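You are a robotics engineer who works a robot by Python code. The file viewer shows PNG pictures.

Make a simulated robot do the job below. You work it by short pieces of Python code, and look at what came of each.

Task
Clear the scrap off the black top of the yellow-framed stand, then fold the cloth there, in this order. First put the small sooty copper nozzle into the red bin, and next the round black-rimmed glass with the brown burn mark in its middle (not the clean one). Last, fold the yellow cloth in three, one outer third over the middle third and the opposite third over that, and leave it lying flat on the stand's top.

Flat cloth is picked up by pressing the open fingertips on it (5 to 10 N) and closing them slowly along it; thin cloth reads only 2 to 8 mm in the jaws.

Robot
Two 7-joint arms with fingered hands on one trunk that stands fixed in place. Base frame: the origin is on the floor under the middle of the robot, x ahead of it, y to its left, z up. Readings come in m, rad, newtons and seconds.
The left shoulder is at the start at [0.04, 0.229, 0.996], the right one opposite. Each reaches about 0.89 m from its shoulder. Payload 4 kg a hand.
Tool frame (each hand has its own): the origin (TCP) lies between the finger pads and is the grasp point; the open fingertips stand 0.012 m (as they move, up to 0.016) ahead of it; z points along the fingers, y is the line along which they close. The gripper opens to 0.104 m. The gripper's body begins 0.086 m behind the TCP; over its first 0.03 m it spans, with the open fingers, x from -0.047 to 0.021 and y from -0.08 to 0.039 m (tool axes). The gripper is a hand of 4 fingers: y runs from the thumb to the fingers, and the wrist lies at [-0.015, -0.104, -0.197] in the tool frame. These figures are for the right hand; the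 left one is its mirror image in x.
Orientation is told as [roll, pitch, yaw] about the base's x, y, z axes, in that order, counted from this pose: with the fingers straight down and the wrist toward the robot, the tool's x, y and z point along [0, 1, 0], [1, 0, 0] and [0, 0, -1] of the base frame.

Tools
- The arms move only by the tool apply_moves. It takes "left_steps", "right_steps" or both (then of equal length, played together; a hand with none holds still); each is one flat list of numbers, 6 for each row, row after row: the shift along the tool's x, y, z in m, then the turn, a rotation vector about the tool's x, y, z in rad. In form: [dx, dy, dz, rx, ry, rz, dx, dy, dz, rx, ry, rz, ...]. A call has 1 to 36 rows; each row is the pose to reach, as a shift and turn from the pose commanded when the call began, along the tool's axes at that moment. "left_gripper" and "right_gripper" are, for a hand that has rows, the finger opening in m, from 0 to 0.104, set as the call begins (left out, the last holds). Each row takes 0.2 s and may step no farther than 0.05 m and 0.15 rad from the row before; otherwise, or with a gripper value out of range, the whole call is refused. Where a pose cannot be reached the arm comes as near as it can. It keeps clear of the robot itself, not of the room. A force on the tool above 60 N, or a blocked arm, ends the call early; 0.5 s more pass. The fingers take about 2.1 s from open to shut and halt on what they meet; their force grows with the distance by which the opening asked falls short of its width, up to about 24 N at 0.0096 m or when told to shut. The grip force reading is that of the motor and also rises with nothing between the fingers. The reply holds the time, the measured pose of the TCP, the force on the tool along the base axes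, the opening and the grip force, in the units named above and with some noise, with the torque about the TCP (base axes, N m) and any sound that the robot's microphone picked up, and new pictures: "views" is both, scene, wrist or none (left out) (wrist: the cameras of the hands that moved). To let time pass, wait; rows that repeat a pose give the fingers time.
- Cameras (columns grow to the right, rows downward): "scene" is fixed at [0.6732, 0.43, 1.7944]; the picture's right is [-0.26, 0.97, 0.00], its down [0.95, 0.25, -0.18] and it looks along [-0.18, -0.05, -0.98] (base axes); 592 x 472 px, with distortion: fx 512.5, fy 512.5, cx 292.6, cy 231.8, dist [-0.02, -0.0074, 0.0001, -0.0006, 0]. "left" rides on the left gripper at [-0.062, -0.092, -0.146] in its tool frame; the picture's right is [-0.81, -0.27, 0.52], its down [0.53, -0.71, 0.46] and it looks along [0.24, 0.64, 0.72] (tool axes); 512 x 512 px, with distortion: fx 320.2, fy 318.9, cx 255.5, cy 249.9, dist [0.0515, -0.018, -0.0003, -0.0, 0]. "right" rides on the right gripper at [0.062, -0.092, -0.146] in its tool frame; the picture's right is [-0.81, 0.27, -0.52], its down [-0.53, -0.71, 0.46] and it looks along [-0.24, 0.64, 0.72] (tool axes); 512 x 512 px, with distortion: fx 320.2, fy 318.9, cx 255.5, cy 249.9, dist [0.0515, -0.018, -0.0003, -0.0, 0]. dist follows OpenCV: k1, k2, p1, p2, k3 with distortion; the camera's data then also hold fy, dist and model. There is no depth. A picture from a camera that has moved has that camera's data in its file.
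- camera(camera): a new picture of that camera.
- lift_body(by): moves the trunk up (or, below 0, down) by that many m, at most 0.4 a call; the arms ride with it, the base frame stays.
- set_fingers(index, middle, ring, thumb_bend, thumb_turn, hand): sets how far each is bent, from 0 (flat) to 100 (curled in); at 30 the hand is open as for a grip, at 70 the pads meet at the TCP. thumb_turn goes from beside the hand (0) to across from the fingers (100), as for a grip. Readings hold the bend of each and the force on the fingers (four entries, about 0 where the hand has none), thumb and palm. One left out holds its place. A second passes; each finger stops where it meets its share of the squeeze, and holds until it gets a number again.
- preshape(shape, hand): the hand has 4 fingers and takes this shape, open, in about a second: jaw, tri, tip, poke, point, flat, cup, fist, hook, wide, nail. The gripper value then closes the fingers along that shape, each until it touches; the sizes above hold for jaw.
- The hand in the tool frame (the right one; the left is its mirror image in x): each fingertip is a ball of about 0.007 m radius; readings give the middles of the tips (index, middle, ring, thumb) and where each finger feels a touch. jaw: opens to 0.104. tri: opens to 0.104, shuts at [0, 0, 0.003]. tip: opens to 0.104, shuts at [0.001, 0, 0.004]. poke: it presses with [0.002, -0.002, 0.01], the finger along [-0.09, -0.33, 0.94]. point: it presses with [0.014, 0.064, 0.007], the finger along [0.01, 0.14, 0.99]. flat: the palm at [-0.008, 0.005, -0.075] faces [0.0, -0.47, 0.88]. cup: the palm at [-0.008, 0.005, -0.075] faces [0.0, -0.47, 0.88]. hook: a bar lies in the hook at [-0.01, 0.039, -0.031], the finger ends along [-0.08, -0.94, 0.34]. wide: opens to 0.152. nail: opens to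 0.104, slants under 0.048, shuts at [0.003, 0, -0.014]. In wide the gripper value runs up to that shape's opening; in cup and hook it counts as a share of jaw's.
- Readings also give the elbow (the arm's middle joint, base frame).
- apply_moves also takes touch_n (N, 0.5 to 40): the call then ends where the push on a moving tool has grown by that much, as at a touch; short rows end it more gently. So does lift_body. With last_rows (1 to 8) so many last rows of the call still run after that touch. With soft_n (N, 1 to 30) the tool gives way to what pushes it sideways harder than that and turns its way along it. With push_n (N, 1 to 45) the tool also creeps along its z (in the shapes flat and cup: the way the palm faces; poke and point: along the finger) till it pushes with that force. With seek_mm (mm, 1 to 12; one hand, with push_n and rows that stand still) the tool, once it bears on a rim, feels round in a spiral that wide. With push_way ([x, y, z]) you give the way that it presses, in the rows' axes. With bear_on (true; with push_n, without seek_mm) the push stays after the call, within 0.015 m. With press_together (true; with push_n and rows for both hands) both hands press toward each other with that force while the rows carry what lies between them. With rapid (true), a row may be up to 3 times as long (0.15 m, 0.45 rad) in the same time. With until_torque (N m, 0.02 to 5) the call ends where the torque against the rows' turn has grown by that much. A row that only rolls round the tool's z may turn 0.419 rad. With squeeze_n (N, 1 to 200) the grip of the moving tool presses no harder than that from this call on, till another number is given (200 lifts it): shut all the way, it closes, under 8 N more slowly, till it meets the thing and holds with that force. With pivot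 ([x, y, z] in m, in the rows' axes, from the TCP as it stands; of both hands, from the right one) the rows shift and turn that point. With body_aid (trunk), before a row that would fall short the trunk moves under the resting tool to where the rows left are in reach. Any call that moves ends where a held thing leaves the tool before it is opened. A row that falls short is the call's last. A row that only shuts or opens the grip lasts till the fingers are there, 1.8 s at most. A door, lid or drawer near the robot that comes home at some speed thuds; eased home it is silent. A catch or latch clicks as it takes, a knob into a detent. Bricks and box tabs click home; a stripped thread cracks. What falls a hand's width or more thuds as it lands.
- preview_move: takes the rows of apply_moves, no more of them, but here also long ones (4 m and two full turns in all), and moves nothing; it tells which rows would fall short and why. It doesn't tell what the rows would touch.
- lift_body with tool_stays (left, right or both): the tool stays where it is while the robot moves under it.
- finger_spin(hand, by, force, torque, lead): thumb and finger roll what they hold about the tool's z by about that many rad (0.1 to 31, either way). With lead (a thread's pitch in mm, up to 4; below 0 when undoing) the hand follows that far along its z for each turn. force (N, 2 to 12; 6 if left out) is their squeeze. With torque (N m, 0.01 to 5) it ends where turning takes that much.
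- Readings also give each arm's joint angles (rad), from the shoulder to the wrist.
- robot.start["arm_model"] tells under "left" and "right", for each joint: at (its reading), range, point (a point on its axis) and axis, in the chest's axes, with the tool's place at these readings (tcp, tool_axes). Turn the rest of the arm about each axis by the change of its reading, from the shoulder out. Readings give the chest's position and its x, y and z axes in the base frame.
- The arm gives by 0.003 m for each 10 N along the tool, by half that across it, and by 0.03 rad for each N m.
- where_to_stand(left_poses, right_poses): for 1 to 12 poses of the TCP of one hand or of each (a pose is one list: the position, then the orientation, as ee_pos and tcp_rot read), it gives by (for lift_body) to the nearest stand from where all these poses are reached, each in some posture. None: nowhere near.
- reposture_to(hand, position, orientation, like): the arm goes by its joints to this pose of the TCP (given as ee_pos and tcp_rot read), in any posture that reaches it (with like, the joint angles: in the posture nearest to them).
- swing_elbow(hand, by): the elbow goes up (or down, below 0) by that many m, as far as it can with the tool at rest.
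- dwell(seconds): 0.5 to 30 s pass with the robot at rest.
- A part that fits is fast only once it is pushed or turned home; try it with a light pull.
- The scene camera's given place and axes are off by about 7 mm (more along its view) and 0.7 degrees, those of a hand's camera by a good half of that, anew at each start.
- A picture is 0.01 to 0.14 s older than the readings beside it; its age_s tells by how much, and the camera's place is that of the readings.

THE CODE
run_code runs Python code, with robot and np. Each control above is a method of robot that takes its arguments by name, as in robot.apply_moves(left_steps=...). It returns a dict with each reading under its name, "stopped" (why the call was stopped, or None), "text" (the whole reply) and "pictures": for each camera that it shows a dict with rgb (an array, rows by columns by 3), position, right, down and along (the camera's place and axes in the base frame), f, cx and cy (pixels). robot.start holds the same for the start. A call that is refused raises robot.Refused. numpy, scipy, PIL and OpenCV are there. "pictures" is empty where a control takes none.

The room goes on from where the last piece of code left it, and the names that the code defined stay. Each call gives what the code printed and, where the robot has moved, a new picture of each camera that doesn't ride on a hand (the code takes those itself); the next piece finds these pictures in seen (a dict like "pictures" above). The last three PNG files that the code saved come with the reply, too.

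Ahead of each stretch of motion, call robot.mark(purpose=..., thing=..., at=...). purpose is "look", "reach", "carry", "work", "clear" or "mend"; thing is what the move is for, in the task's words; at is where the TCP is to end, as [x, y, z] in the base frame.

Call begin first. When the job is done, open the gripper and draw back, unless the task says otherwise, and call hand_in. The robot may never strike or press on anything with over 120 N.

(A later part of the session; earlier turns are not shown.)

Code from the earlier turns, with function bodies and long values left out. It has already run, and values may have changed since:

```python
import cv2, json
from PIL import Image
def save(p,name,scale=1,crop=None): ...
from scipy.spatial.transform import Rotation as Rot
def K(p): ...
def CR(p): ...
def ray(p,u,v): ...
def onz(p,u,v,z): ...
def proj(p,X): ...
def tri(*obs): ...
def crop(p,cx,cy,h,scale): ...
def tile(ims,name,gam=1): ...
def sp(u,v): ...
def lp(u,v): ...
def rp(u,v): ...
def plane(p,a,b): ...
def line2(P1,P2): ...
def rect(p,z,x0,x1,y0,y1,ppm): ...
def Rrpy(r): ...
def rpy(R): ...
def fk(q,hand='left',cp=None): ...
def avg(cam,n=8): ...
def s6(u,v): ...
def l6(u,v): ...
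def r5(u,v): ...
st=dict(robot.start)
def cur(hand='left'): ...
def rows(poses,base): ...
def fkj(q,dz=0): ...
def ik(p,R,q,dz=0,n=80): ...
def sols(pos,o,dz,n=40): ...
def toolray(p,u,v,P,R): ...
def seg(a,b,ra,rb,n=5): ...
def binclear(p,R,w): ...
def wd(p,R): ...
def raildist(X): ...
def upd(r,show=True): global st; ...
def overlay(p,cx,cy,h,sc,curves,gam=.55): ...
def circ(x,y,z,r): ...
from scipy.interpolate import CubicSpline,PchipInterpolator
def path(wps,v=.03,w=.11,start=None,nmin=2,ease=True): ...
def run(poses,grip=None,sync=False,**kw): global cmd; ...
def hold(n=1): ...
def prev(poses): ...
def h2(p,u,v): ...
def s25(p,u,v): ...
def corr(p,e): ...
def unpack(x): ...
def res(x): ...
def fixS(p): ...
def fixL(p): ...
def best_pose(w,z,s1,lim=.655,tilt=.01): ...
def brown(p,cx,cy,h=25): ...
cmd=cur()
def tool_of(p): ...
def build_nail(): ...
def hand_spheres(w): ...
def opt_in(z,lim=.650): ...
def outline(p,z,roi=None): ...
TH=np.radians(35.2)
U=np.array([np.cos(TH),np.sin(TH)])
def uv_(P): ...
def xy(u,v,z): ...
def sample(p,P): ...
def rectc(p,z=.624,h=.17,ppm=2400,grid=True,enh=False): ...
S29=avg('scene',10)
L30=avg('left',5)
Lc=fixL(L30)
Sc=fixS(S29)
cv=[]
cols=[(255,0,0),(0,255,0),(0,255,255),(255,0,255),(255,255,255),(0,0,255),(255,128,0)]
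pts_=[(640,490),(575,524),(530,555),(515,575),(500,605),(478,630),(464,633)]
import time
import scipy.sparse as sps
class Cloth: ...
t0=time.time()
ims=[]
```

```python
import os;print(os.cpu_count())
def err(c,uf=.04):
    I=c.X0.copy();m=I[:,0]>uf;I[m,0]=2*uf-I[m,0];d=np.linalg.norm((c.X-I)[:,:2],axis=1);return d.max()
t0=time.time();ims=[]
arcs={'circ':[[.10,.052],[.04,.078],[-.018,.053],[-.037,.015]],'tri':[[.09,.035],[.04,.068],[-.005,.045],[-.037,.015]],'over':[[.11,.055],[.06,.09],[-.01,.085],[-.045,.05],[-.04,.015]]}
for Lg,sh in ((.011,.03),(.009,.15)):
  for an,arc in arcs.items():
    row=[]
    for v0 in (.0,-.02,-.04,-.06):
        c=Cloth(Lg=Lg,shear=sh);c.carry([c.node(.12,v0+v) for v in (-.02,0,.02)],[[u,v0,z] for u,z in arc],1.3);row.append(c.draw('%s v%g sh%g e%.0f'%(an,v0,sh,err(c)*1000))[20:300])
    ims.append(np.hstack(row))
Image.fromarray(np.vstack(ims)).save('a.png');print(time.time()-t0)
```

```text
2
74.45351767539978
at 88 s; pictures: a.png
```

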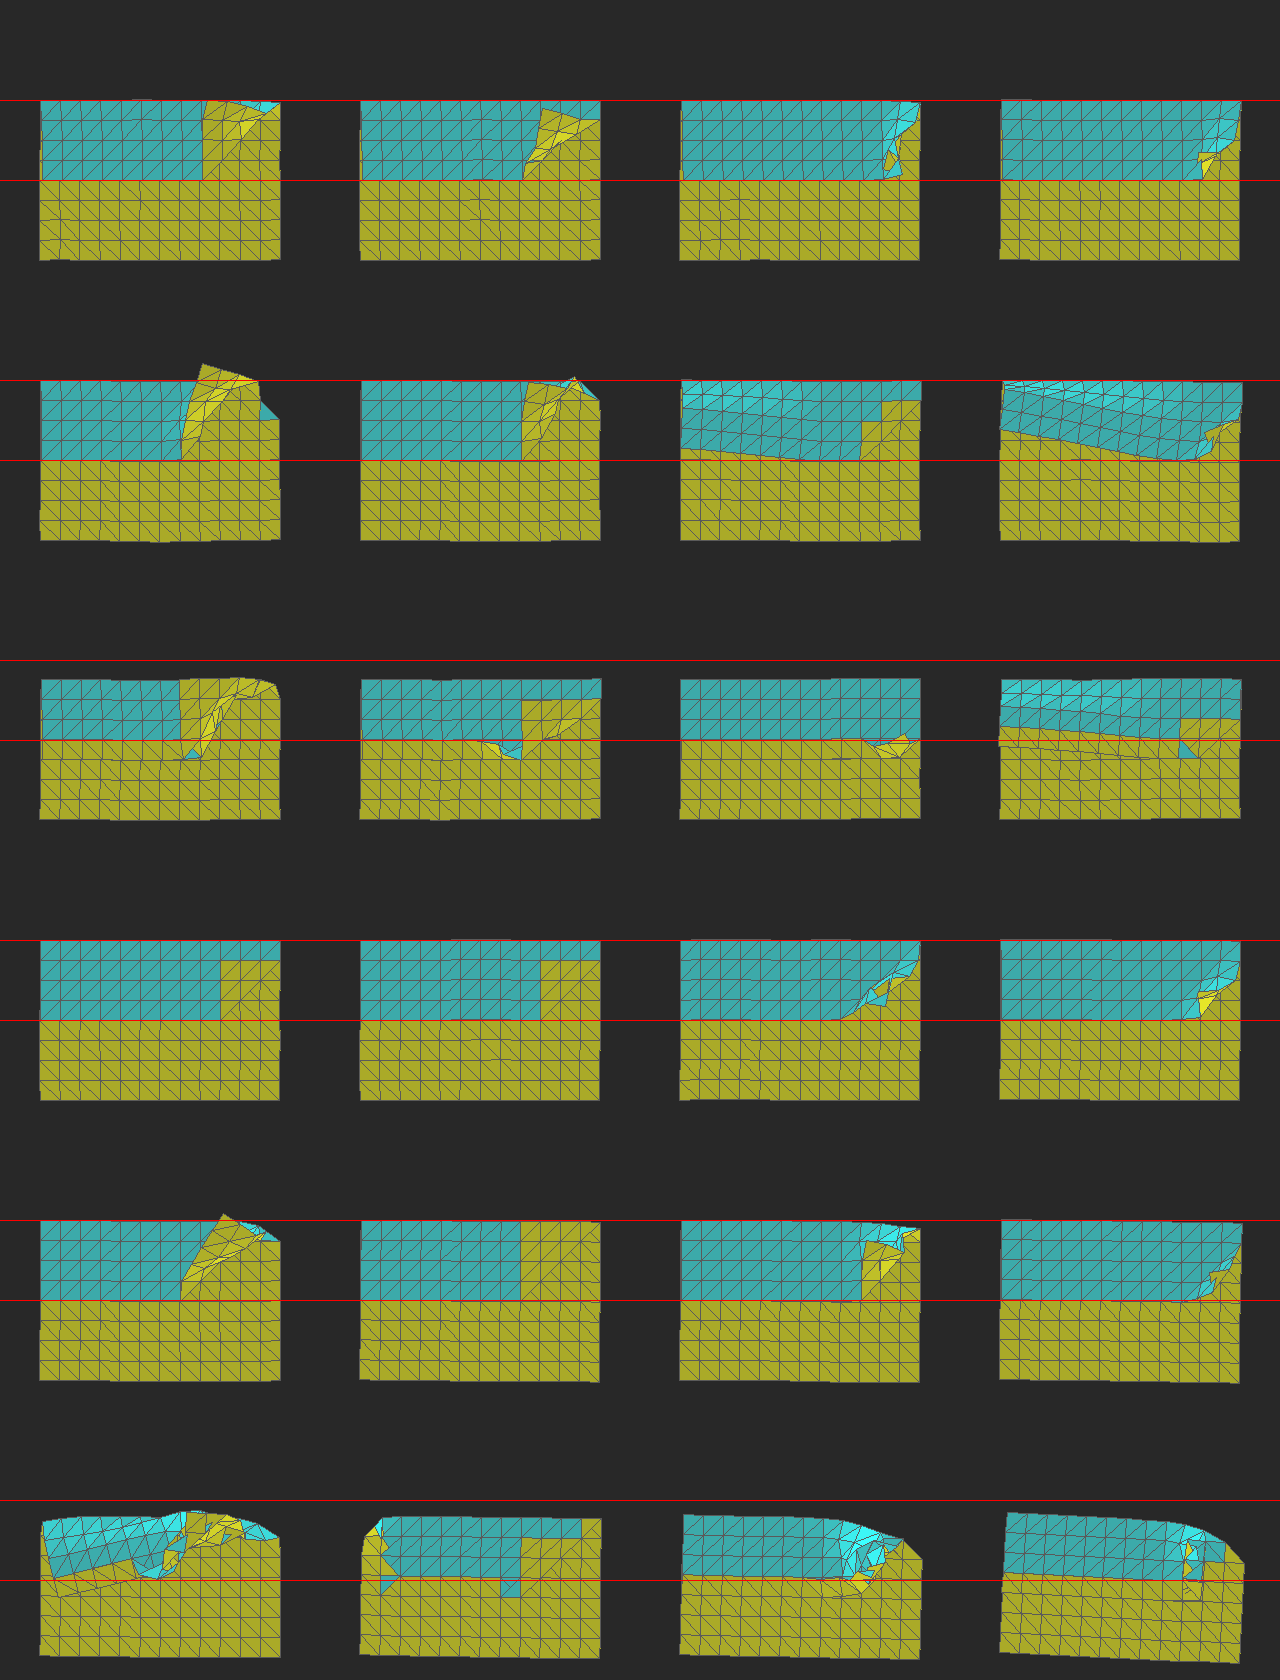

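```python
oq=[0,.04,float(TH)]
def ori(pitch,yaw=None,roll=0.):
    yaw=TH if yaw is None else yaw
    return list(rpy(Rrpy([0,0,yaw])@Rot.from_rotvec([pitch,roll,0]).as_matrix()))
oq=ori(.04);print(oq,Rrpy(oq)[:,1])
pp=xy(.1065,.012,.634)
robot.mark(purpose='mend',thing='yellow cloth, far edge (deeper pinch)',at=pp.tolist())
r=run(path([(xy(.10,.010,.667),oq),(pp+[0,0,.013],oq)],v=.012),grip=.033)
r=run([(pp+[0,0,.013-.003*k],Rrpy(oq)) for k in range(1,9)],touch_n=4)
def tips():
    P,R=cur();T=P+np.array(st['left_fingertips'])@R.T;print('tips uvz',np.c_[uv_(T),T[:,2]].round(4).tolist(),'tcp',uv_(P),P[2])
tips()
L31=avg('left',3);tile([crop(L31,255,310,110,4)],'a.png',.9)
```

```text
[np.float64(0.0), np.float64(0.040000000000000036), np.float64(0.6143558967020041)] [ 0.8165  0.576  -0.04  ]
t 89.5 stop None pos [0.4607, 0.6511, 0.6476] [-0.005, 0.04, 0.619] F [-0.4, -0.3, -0.7] w 0.0339 gf 0.0 [0.0, 0.0, 0.1, 0.0, 0.0, 0.0] q [0.286, 1.71, -0.55, 1.621, 1.248, -0.82, 0.826]
   left joints allow a turn about the tool's z of [1.745, -2.269]
t 91.5 stop stopped in row 7 (left hand): the force on the tool changed by as much as was asked; the commanded pose now lies on the row's line, as far along as the tool got pos [0.4616, 0.6529, 0.6333] [-0.004, 0.04, 0.616] F [-0.8, -0.6, 2.9] w 0.0306 gf 0.0 [0.9, 0.0, 0.0, 0.0, 0.1, 0.0] q [0.272, 1.689, -0.555, 1.611, 1.223, -0.803, 0.834]
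   left_touch [[-0.0095, 0.0248, 0.0118], None, None, None]
   left joints allow a turn about the tool's z of [1.745, -2.269]
   stopped in row 7 (left hand) the force on the tool changed by as much as was asked; the commanded pose now lies on the row's line, as far along as the tool got
tips uvz [[0.1312, 0.0058, 0.6295], [0.1317, 0.0231, 0.6278], [0.1325, 0.0402, 0.632], [0.0837, 0.0116, 0.6302]] tcp [0.1081 0.0117] 0.6333
at 91 s; pictures: scene, a.png
```

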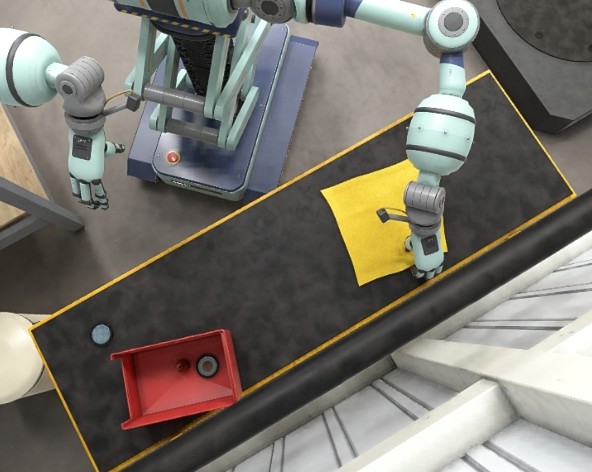

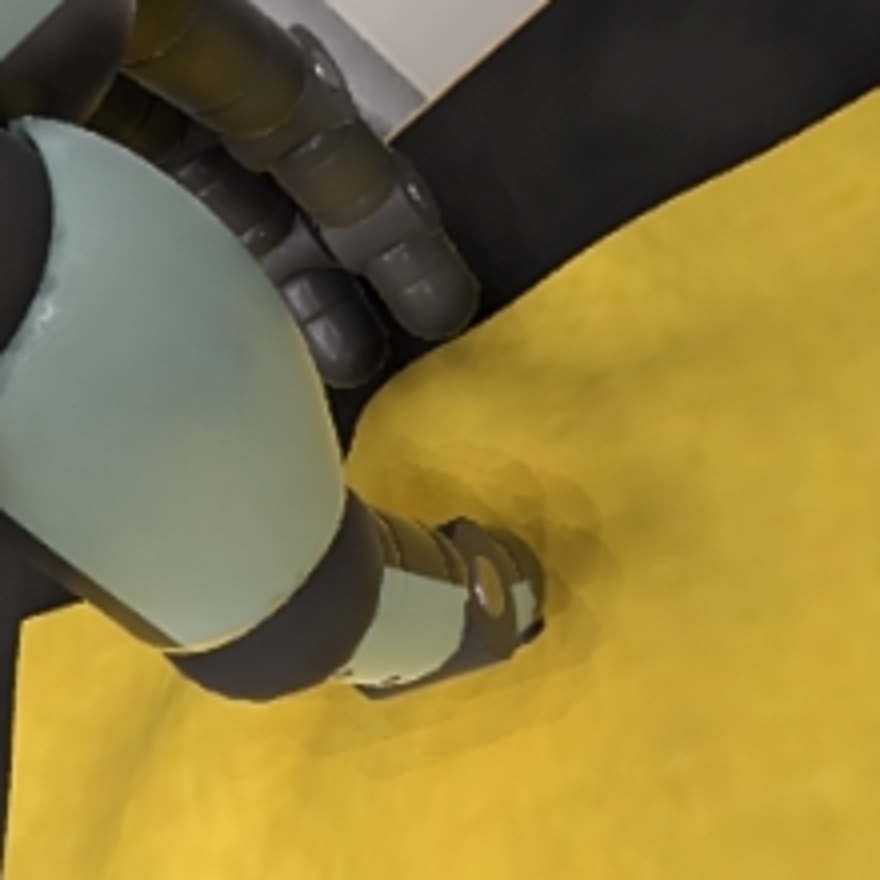

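```python
c0,Rg=cmd;U3=np.r_[U,0]
r=run([(c0-U3*min(.0175,.0025*k),Rg) for k in range(1,11)],grip=0,squeeze_n=16,push_n=4.5,sync=True)
tips()
L32=avg('left',3);S32=avg('scene',4);save(L32,'a.png',2);tile([crop(L32,255,300,60,7),crop(S32,390,225,80,5)],'b.png',.9)
```

```text
t 93.7 stop None pos [0.4459, 0.6423, 0.6338] [-0.007, 0.036, 0.617] F [0.1, -0.1, 4.1] w 0.0 gf 15.7 [0.1, 0.0, 0.1, 0.0, 0.0, 0.0] q [0.269, 1.766, -0.627, 1.689, 1.218, -0.74, 0.923]
   left_mean force [1.3, 0.35, 3.97]
   right_mean force [-0.08, -0.1, 0.03]
   left joints allow a turn about the tool's z of [1.92, -2.618]
tips uvz [[0.0929, 0.0026, 0.6289], [0.0939, 0.023, 0.6288], [0.0891, 0.0397, 0.6331], [0.0806, 0.0128, 0.6294]] tcp [0.0892 0.0121] 0.6338
at 94 s; pictures: scene, a.png, b.png
```

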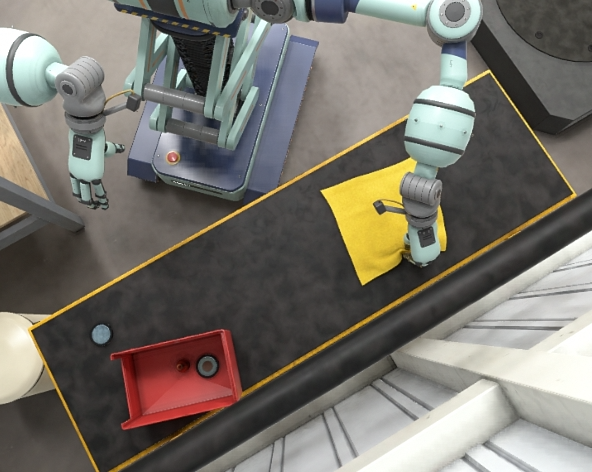

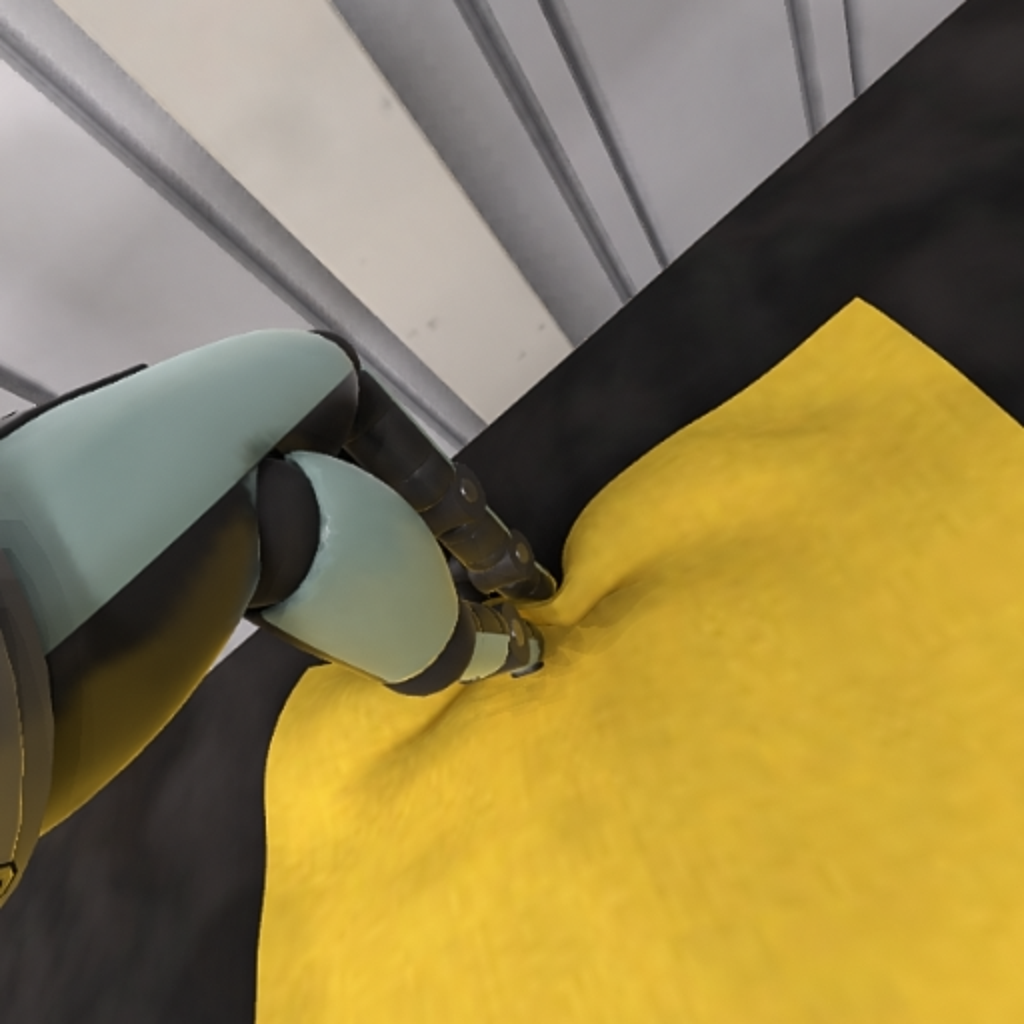

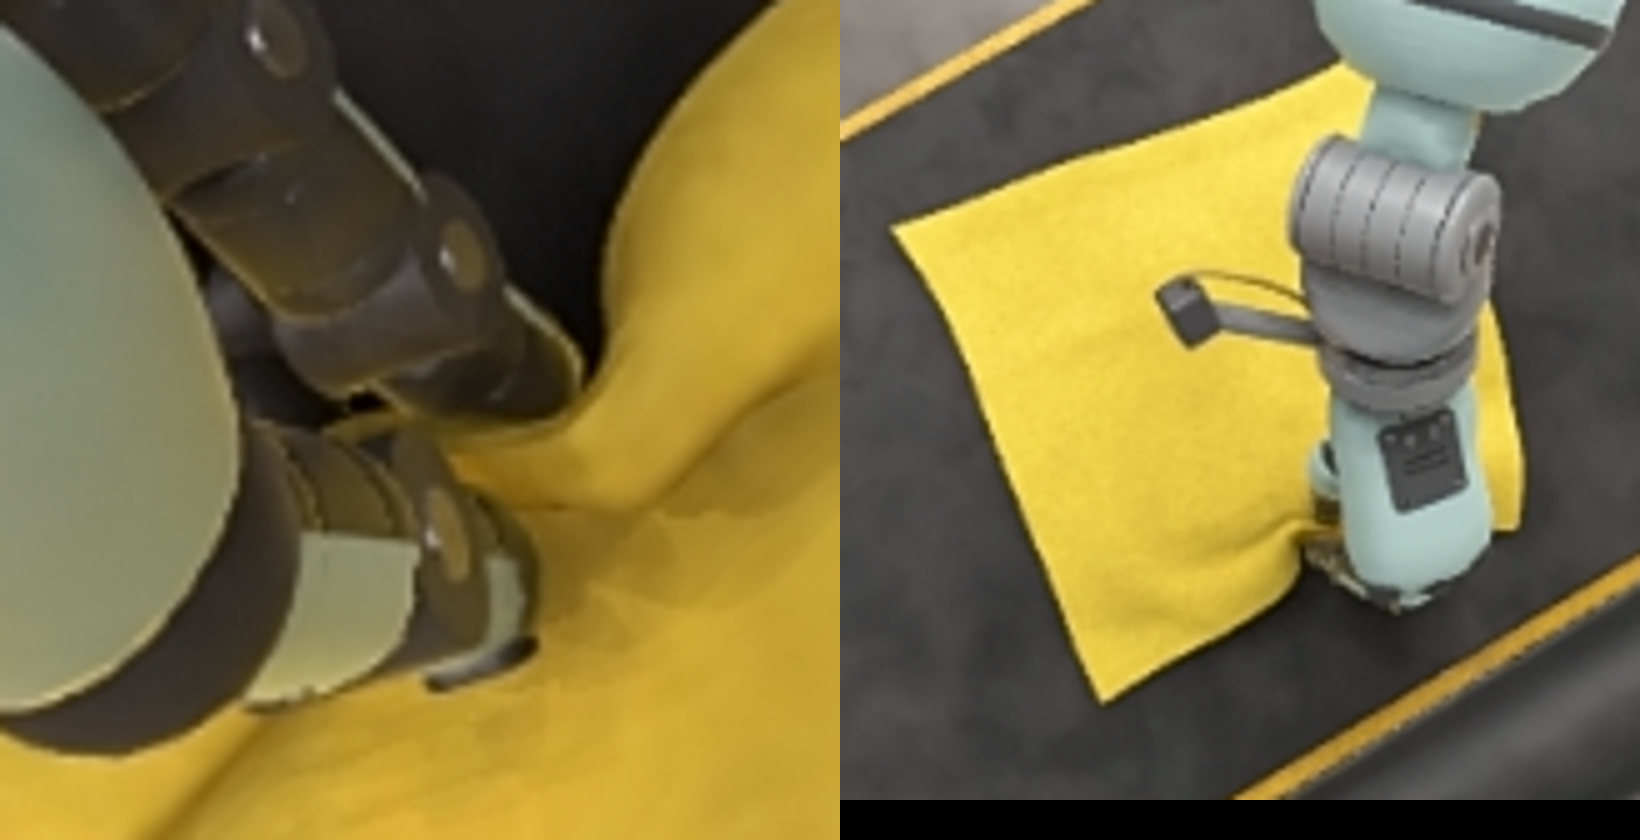

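```python
vv=.012
robot.mark(purpose='work',thing='yellow cloth, far third over the middle',at=xy(-.016,vv,.645).tolist())
ps=path([(xy(.088,vv,.655),ori(0)),(xy(.070,vv,.677),ori(-.12)),(xy(.038,vv,.686),ori(-.3))],v=.012)
prev(ps+[(xy(0,vv,.672),Rrpy(ori(-.5))),(xy(-.016,vv,.645),Rrpy(ori(-.65)))])
r=run(ps);tips();print(st['left_elbow'])
L33=avg('left',3);S33=avg('scene',4);save(L33,'a.png',2);tile([crop(L33,255,300,60,7),crop(S33,390,225,80,5)],'b.png',.9)
```

```text
every row is in reach

t 96.5 stop None pos [0.4041, 0.6141, 0.6825] [-0.002, -0.294, 0.615] F [0.2, 0.2, -0.6] w 0.0 gf 16.2 [0.0, 0.1, 0.1, 0.0, 0.0, 0.0] q [0.6, 2.014, -1.075, 2.115, 0.456, -0.649, 1.688]
   left joints allow a turn about the tool's z of [6.283, -2.094]
tips uvz [[0.0453, 0.0053, 0.6786], [0.0461, 0.0248, 0.6792], [0.0389, 0.0408, 0.682], [0.0309, 0.0153, 0.6764]] tcp [0.0388 0.0132] 0.6825
[-0.0188, 0.551, 1.0028]
at 97 s; pictures: scene, a.png, b.png
```

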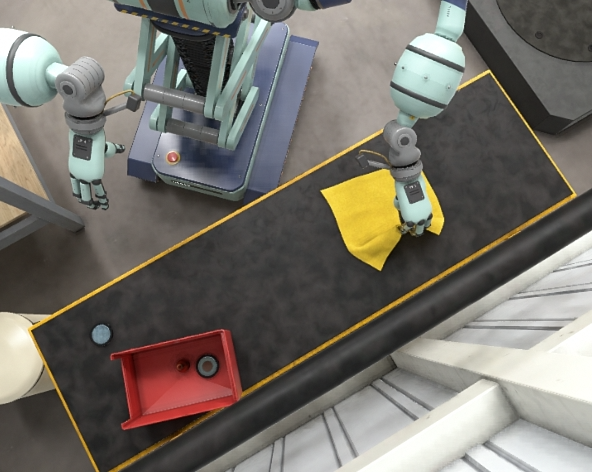

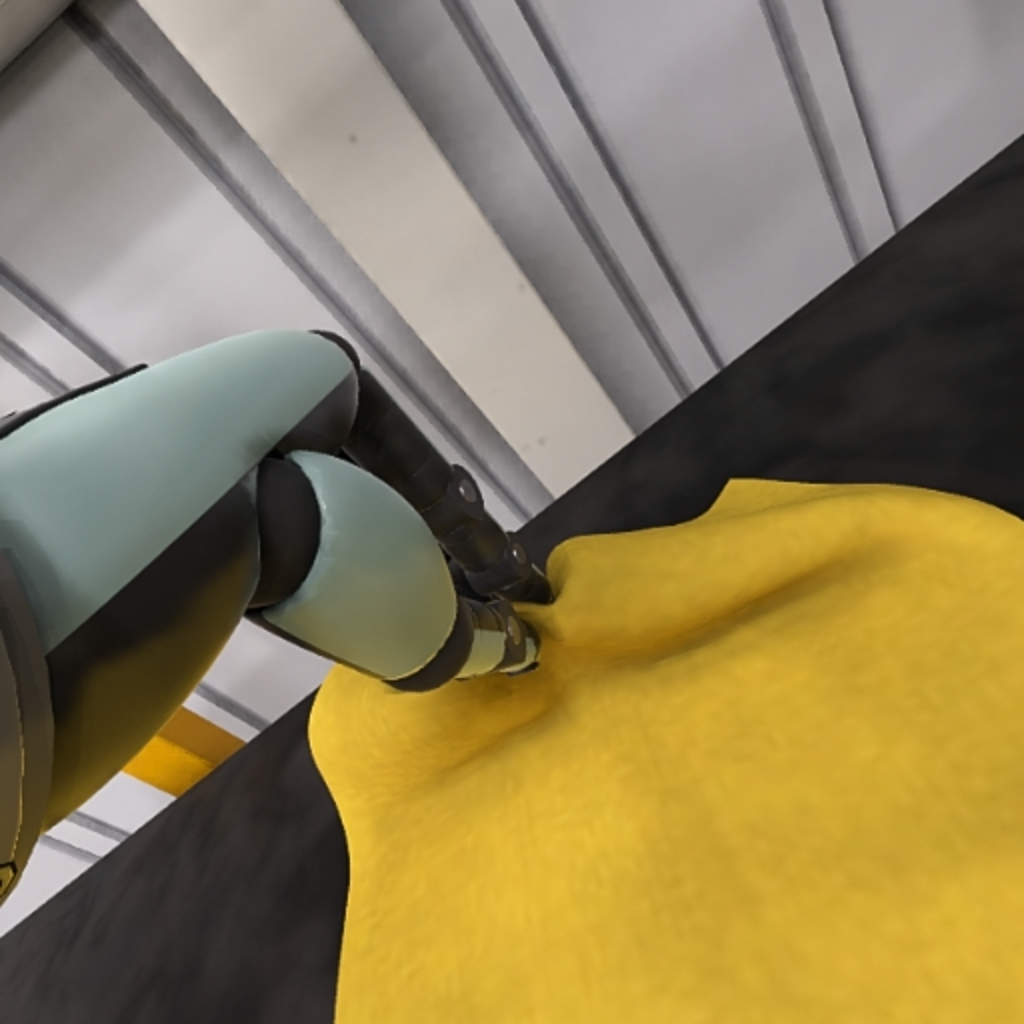

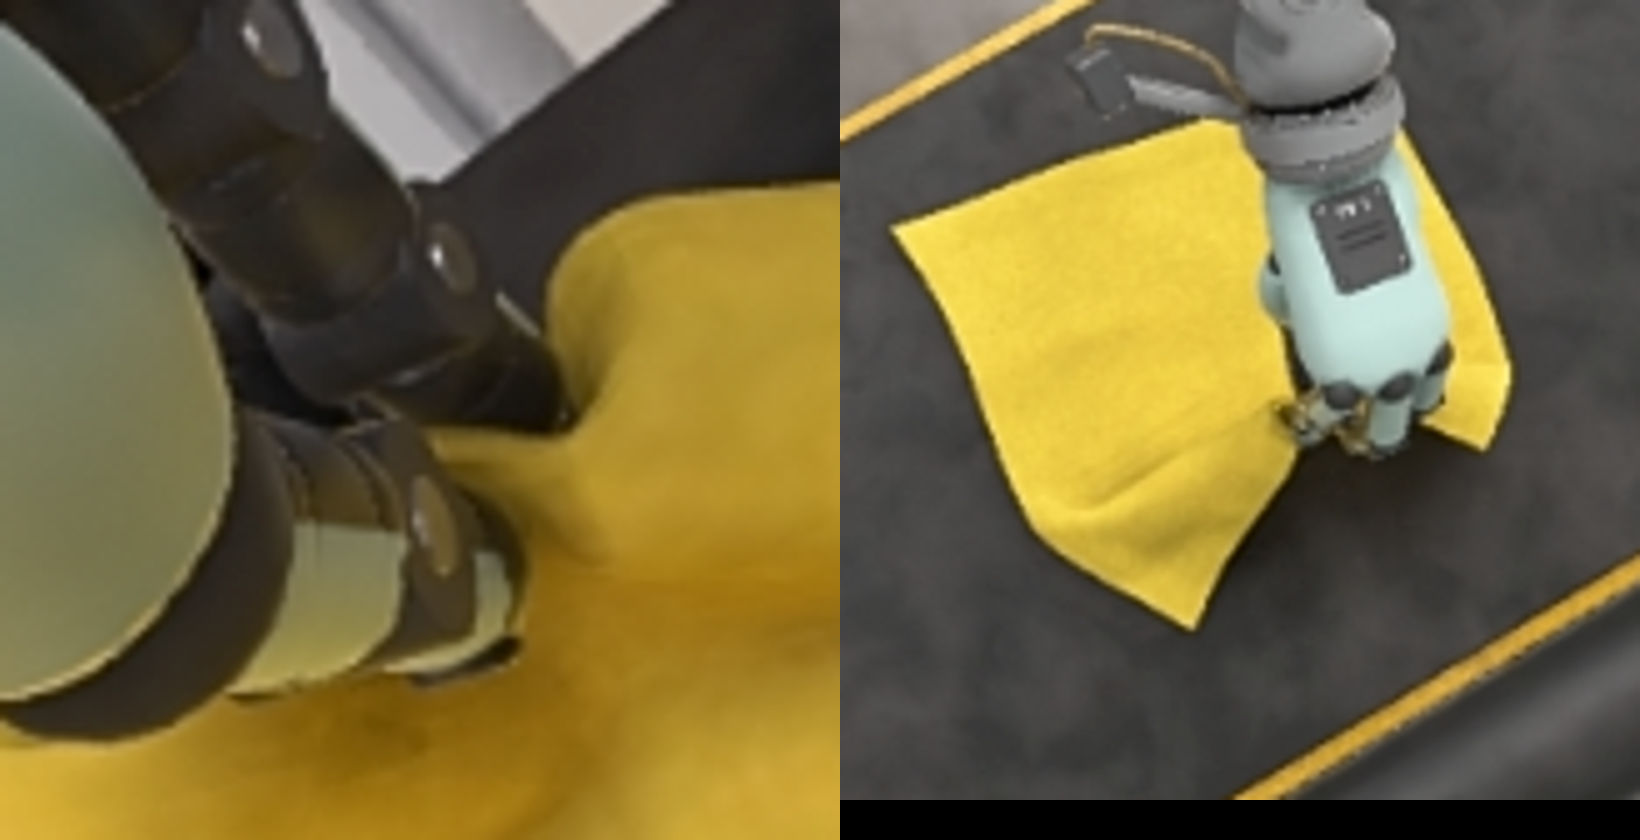

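```python
ps=path([(xy(.003,vv,.676),ori(-.42)),(xy(-.019,vv,.657),ori(-.5)),(xy(-.025,vv,.646),ori(-.52))],v=.013)
r=run(ps);tips();print(st['left_elbow'])
L34=avg('left',3);S34=avg('scene',6);save(L34,'a.png',2);tile([rectc(fixS(S34),z=.628)],'b.png',1.2)
```

```text
t 98.5 stop None pos [0.3523, 0.5798, 0.6431] [0.001, -0.515, 0.616] F [0.4, 0.2, -0.3] w 0.0 gf 15.9 [0.0, 0.0, 0.0, 0.0, 0.1, 0.1] q [0.81, 2.011, -1.557, 2.335, -0.286, -0.923, 2.176]
   left joints allow a turn about the tool's z of [5.411, -1.571]
tips uvz [[-0.0161, 0.0072, 0.6407], [-0.0154, 0.0267, 0.6415], [-0.0231, 0.0426, 0.6427], [-0.0288, 0.0172, 0.6354]] tcp [-0.0233  0.015 ] 0.6431
[-0.0465, 0.557, 0.9759]
at 99 s; pictures: scene, a.png, b.png
```

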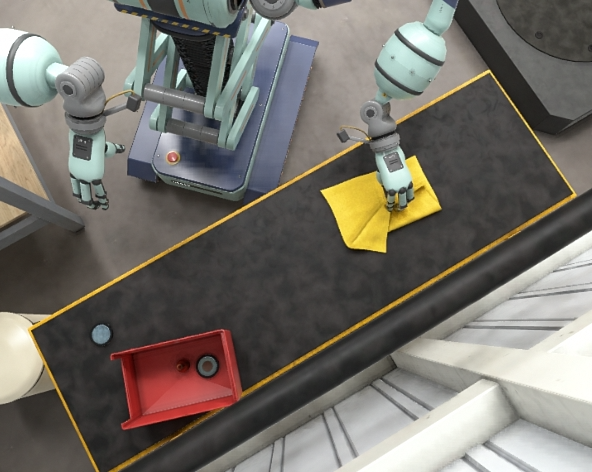

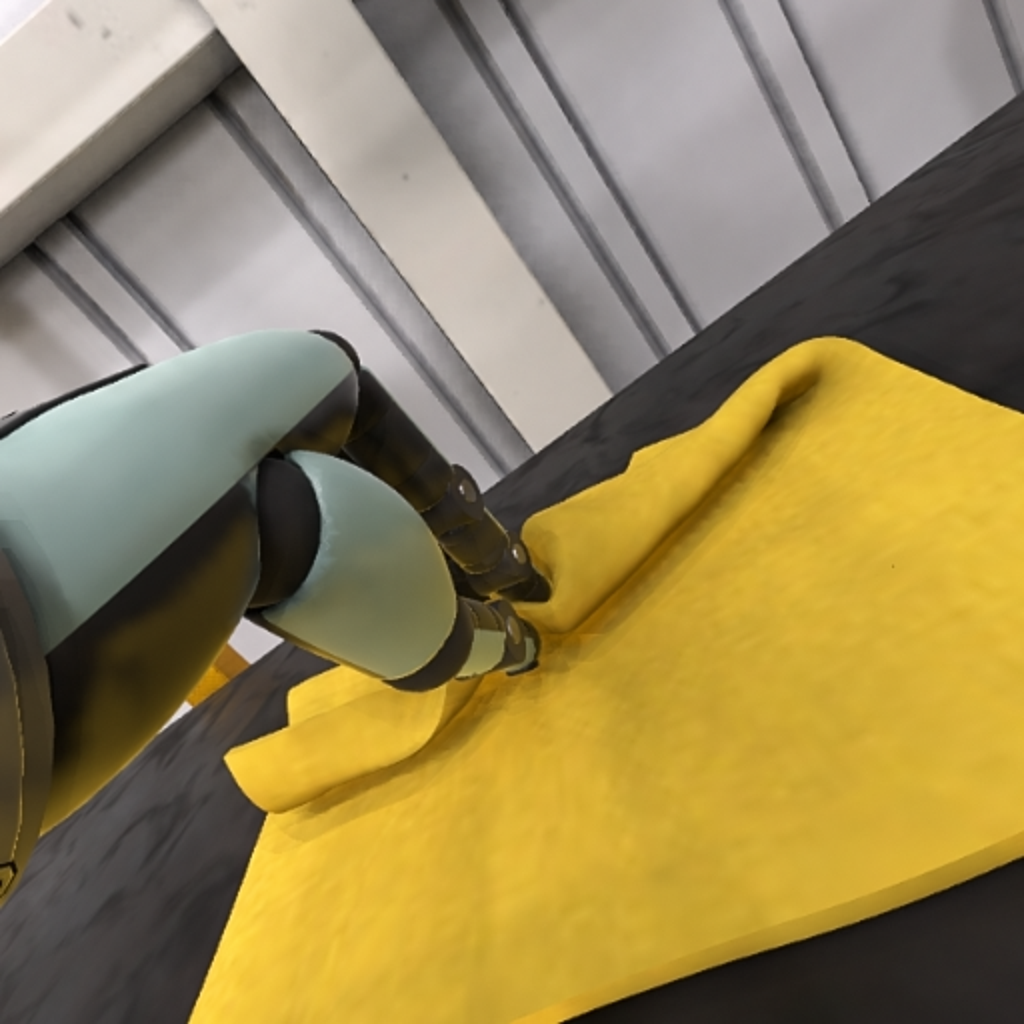

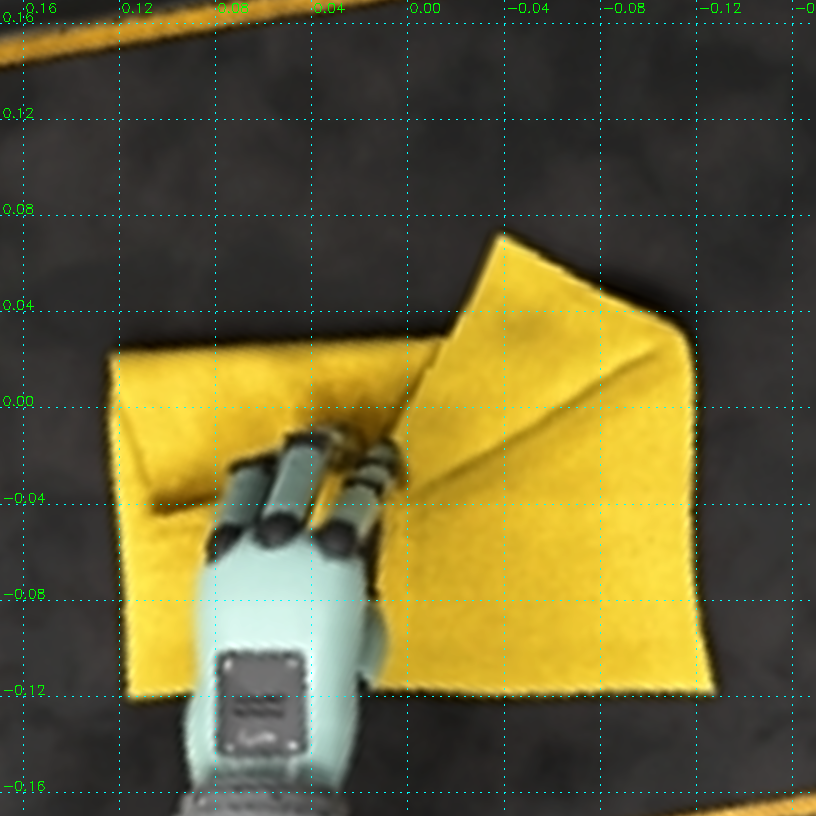

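```python
L34=avg('left',8);S34=avg('scene',12)
def enh(im,lo=120,hi=235):
    a=np.asarray(im).astype(float);m=(a[...,0]-a[...,2])>60
    l,h=np.percentile(a[...,1][m],[1,99.7]);g=np.clip((a[...,1]-l)/(h-l),0,1)*235+20
    a[m]=np.stack([g,g*.88,g*.25],-1)[m];return Image.fromarray(a.astype(np.uint8))
tile([enh(crop(L34,190,360,95,5))],'a.png');tile([enh(crop(S34,392,205,62,8))],'b.png')
Lc=fixL(L34);Sc=fixS(S34)
for n,(u,v) in dict(corner=(225,757),rollbot=(275,812),foldleft=(288,692)).items():
    print(n,[np.r_[uv_(onz(Lc,u/2-.5,v/2-.5,z)),z].round(3).tolist() for z in (.625,.635,.645,.655)])
```

```text
corner [[0.031, 0.177, 0.625], [0.01, 0.154, 0.635], [-0.011, 0.131, 0.645], [-0.033, 0.108, 0.655]]
rollbot [[-0.025, 0.12, 0.625], [-0.041, 0.102, 0.635], [-0.057, 0.085, 0.645], [-0.072, 0.068, 0.655]]
foldleft [[0.055, 0.151, 0.625], [0.031, 0.131, 0.635], [0.008, 0.11, 0.645], [-0.016, 0.09, 0.655]]
at 99 s; pictures: a.png, b.png
```

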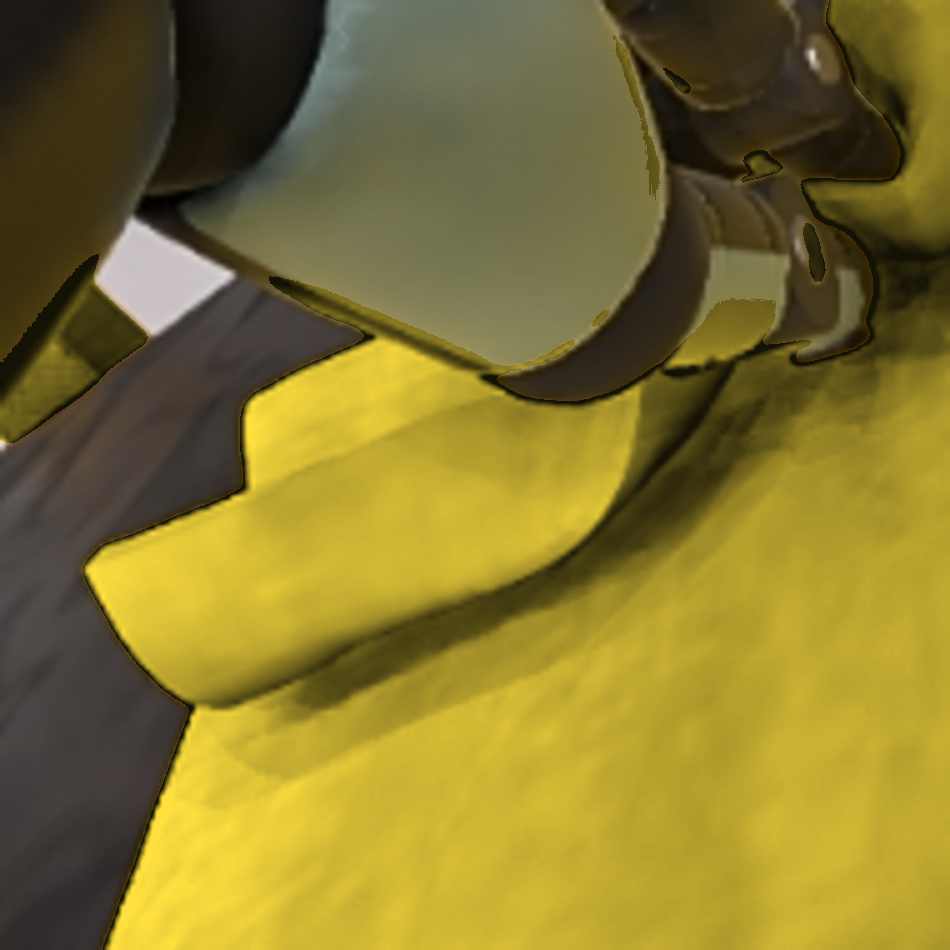

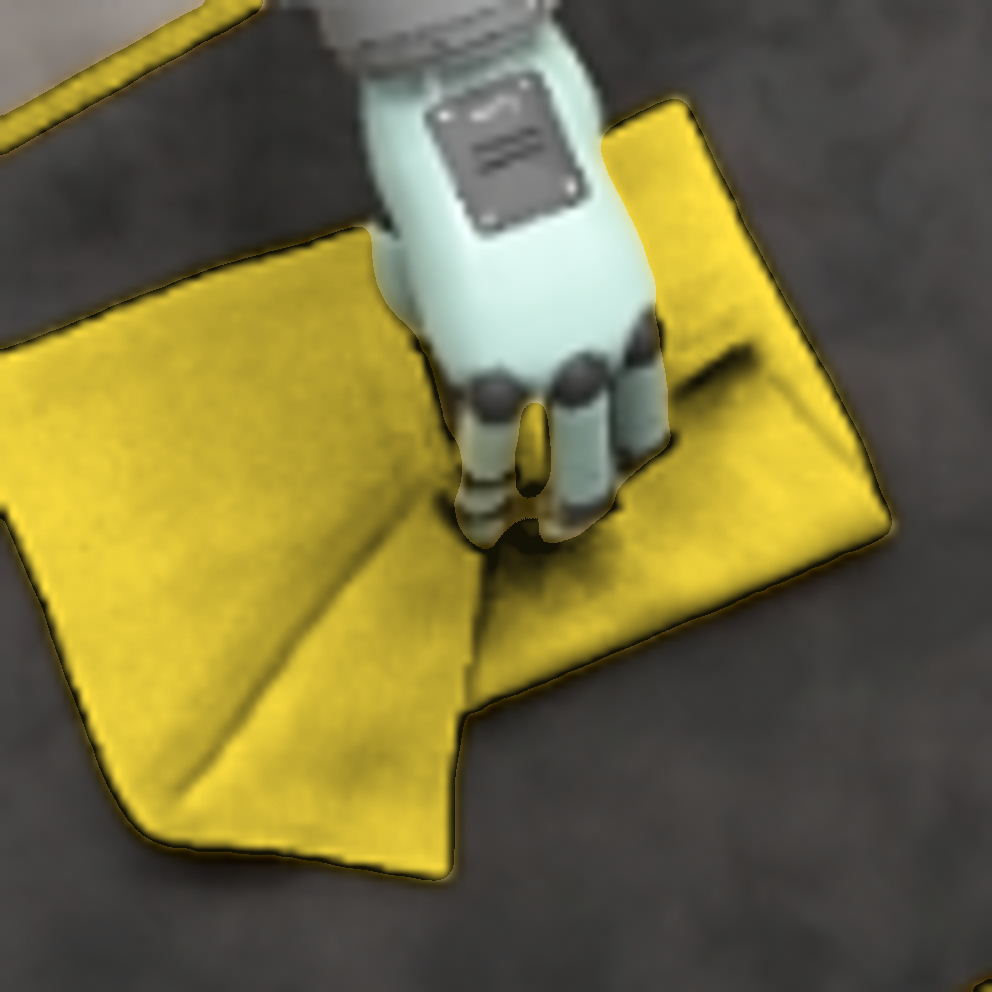

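```python
robot.mark(purpose='work',thing='yellow cloth, far third over the middle',at=xy(-.005,vv,.646).tolist())
ps=path([(xy(-.016,vv,.653),ori(-.54)),(xy(-.005,vv,.647),ori(-.58))],v=.007)
r=run(ps);tips()
L35=avg('left',3);S35=avg('scene',6);save(L35,'a.png',2);tile([rectc(fixS(S35),z=.63)],'b.png',1.2)
```

```text
t 99.9 stop None pos [0.3684, 0.5885, 0.644] [0.0, -0.579, 0.617] F [0.7, 0.3, 0.9] w 0.0 gf 16.3 [0.0, 0.0, 0.1, 0.0, 0.1, 0.0] q [0.824, 1.965, -1.571, 2.288, -0.354, -0.956, 2.21]
   left joints allow a turn about the tool's z of [0.873, -1.571]
tips uvz [[0.0022, 0.005, 0.6421], [0.0028, 0.0245, 0.6429], [-0.005, 0.0404, 0.6436], [-0.0101, 0.015, 0.636]] tcp [-0.0052  0.0128] 0.644
at 100 s; pictures: scene, a.png, b.png
```

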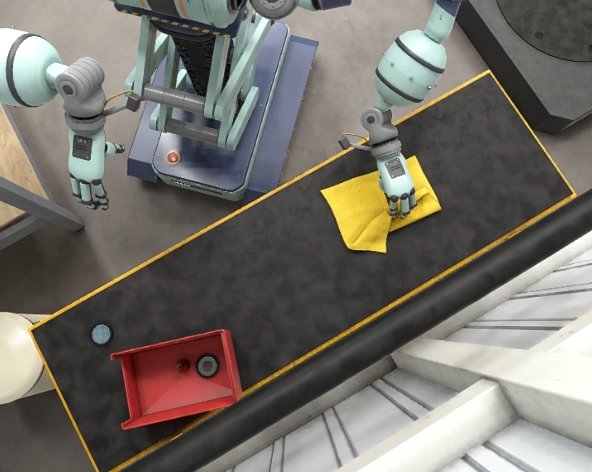

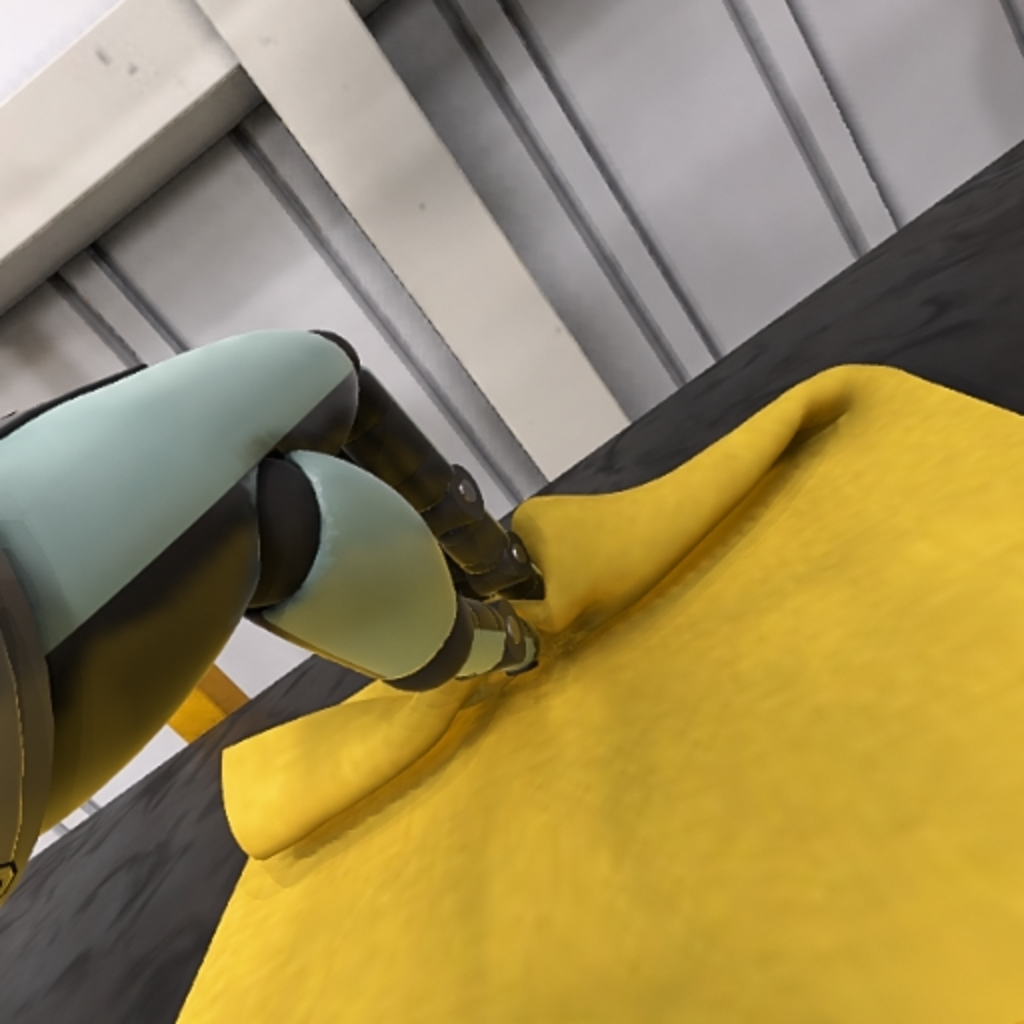

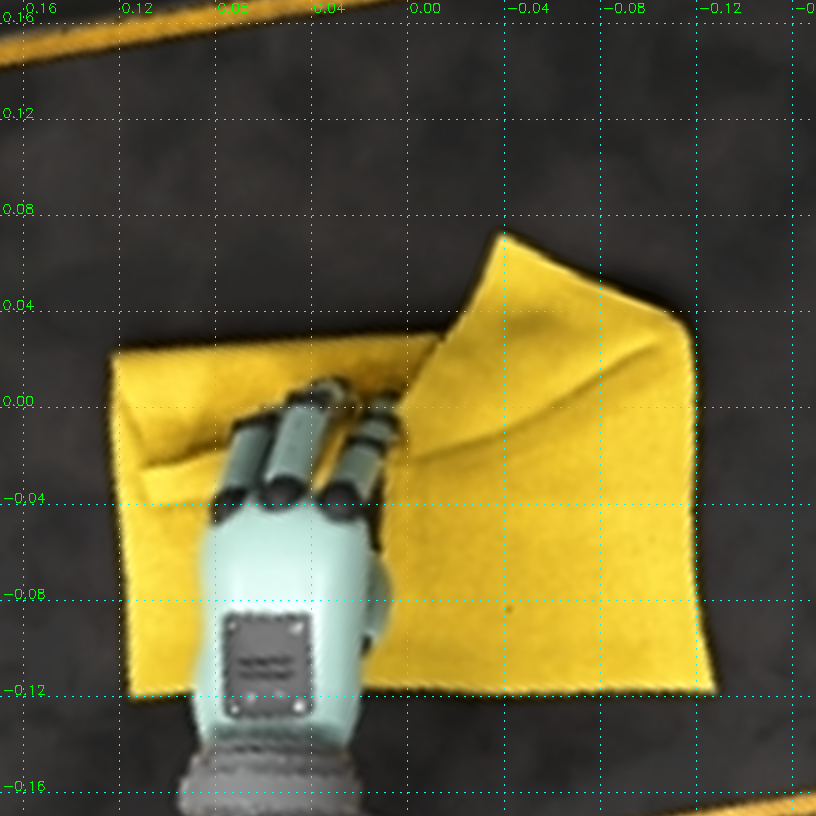

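```python
robot.mark(purpose='mend',thing='yellow cloth, first fold set too deep',at=xy(.04,vv,.682).tolist())
ps=path([(xy(.005,vv,.670),ori(-.5)),(xy(.038,vv,.683),ori(-.35))],v=.013)
r=run(ps);tips()
L36=avg('left',3);S36=avg('scene',6);save(L36,'a.png',2);tile([enh(rectc(fixS(S36),z=.63))],'b.png',1)
```

```text
t 101.9 stop None pos [0.4046, 0.6136, 0.6802] [0.0, -0.351, 0.613] F [-0.2, 0.1, -0.3] w 0.0 gf 15.8 [0.0, 0.0, 0.0, 0.0, 0.0, 0.1] q [0.682, 1.997, -1.162, 2.136, 0.328, -0.682, 1.754]
   left joints allow a turn about the tool's z of [5.934, -2.094]
tips uvz [[0.0449, 0.0051, 0.6765], [0.0465, 0.0241, 0.6773], [0.0391, 0.0401, 0.6797], [0.0322, 0.0146, 0.6737]] tcp [0.0389 0.0125] 0.6802
at 102 s; pictures: scene, a.png, b.png
```

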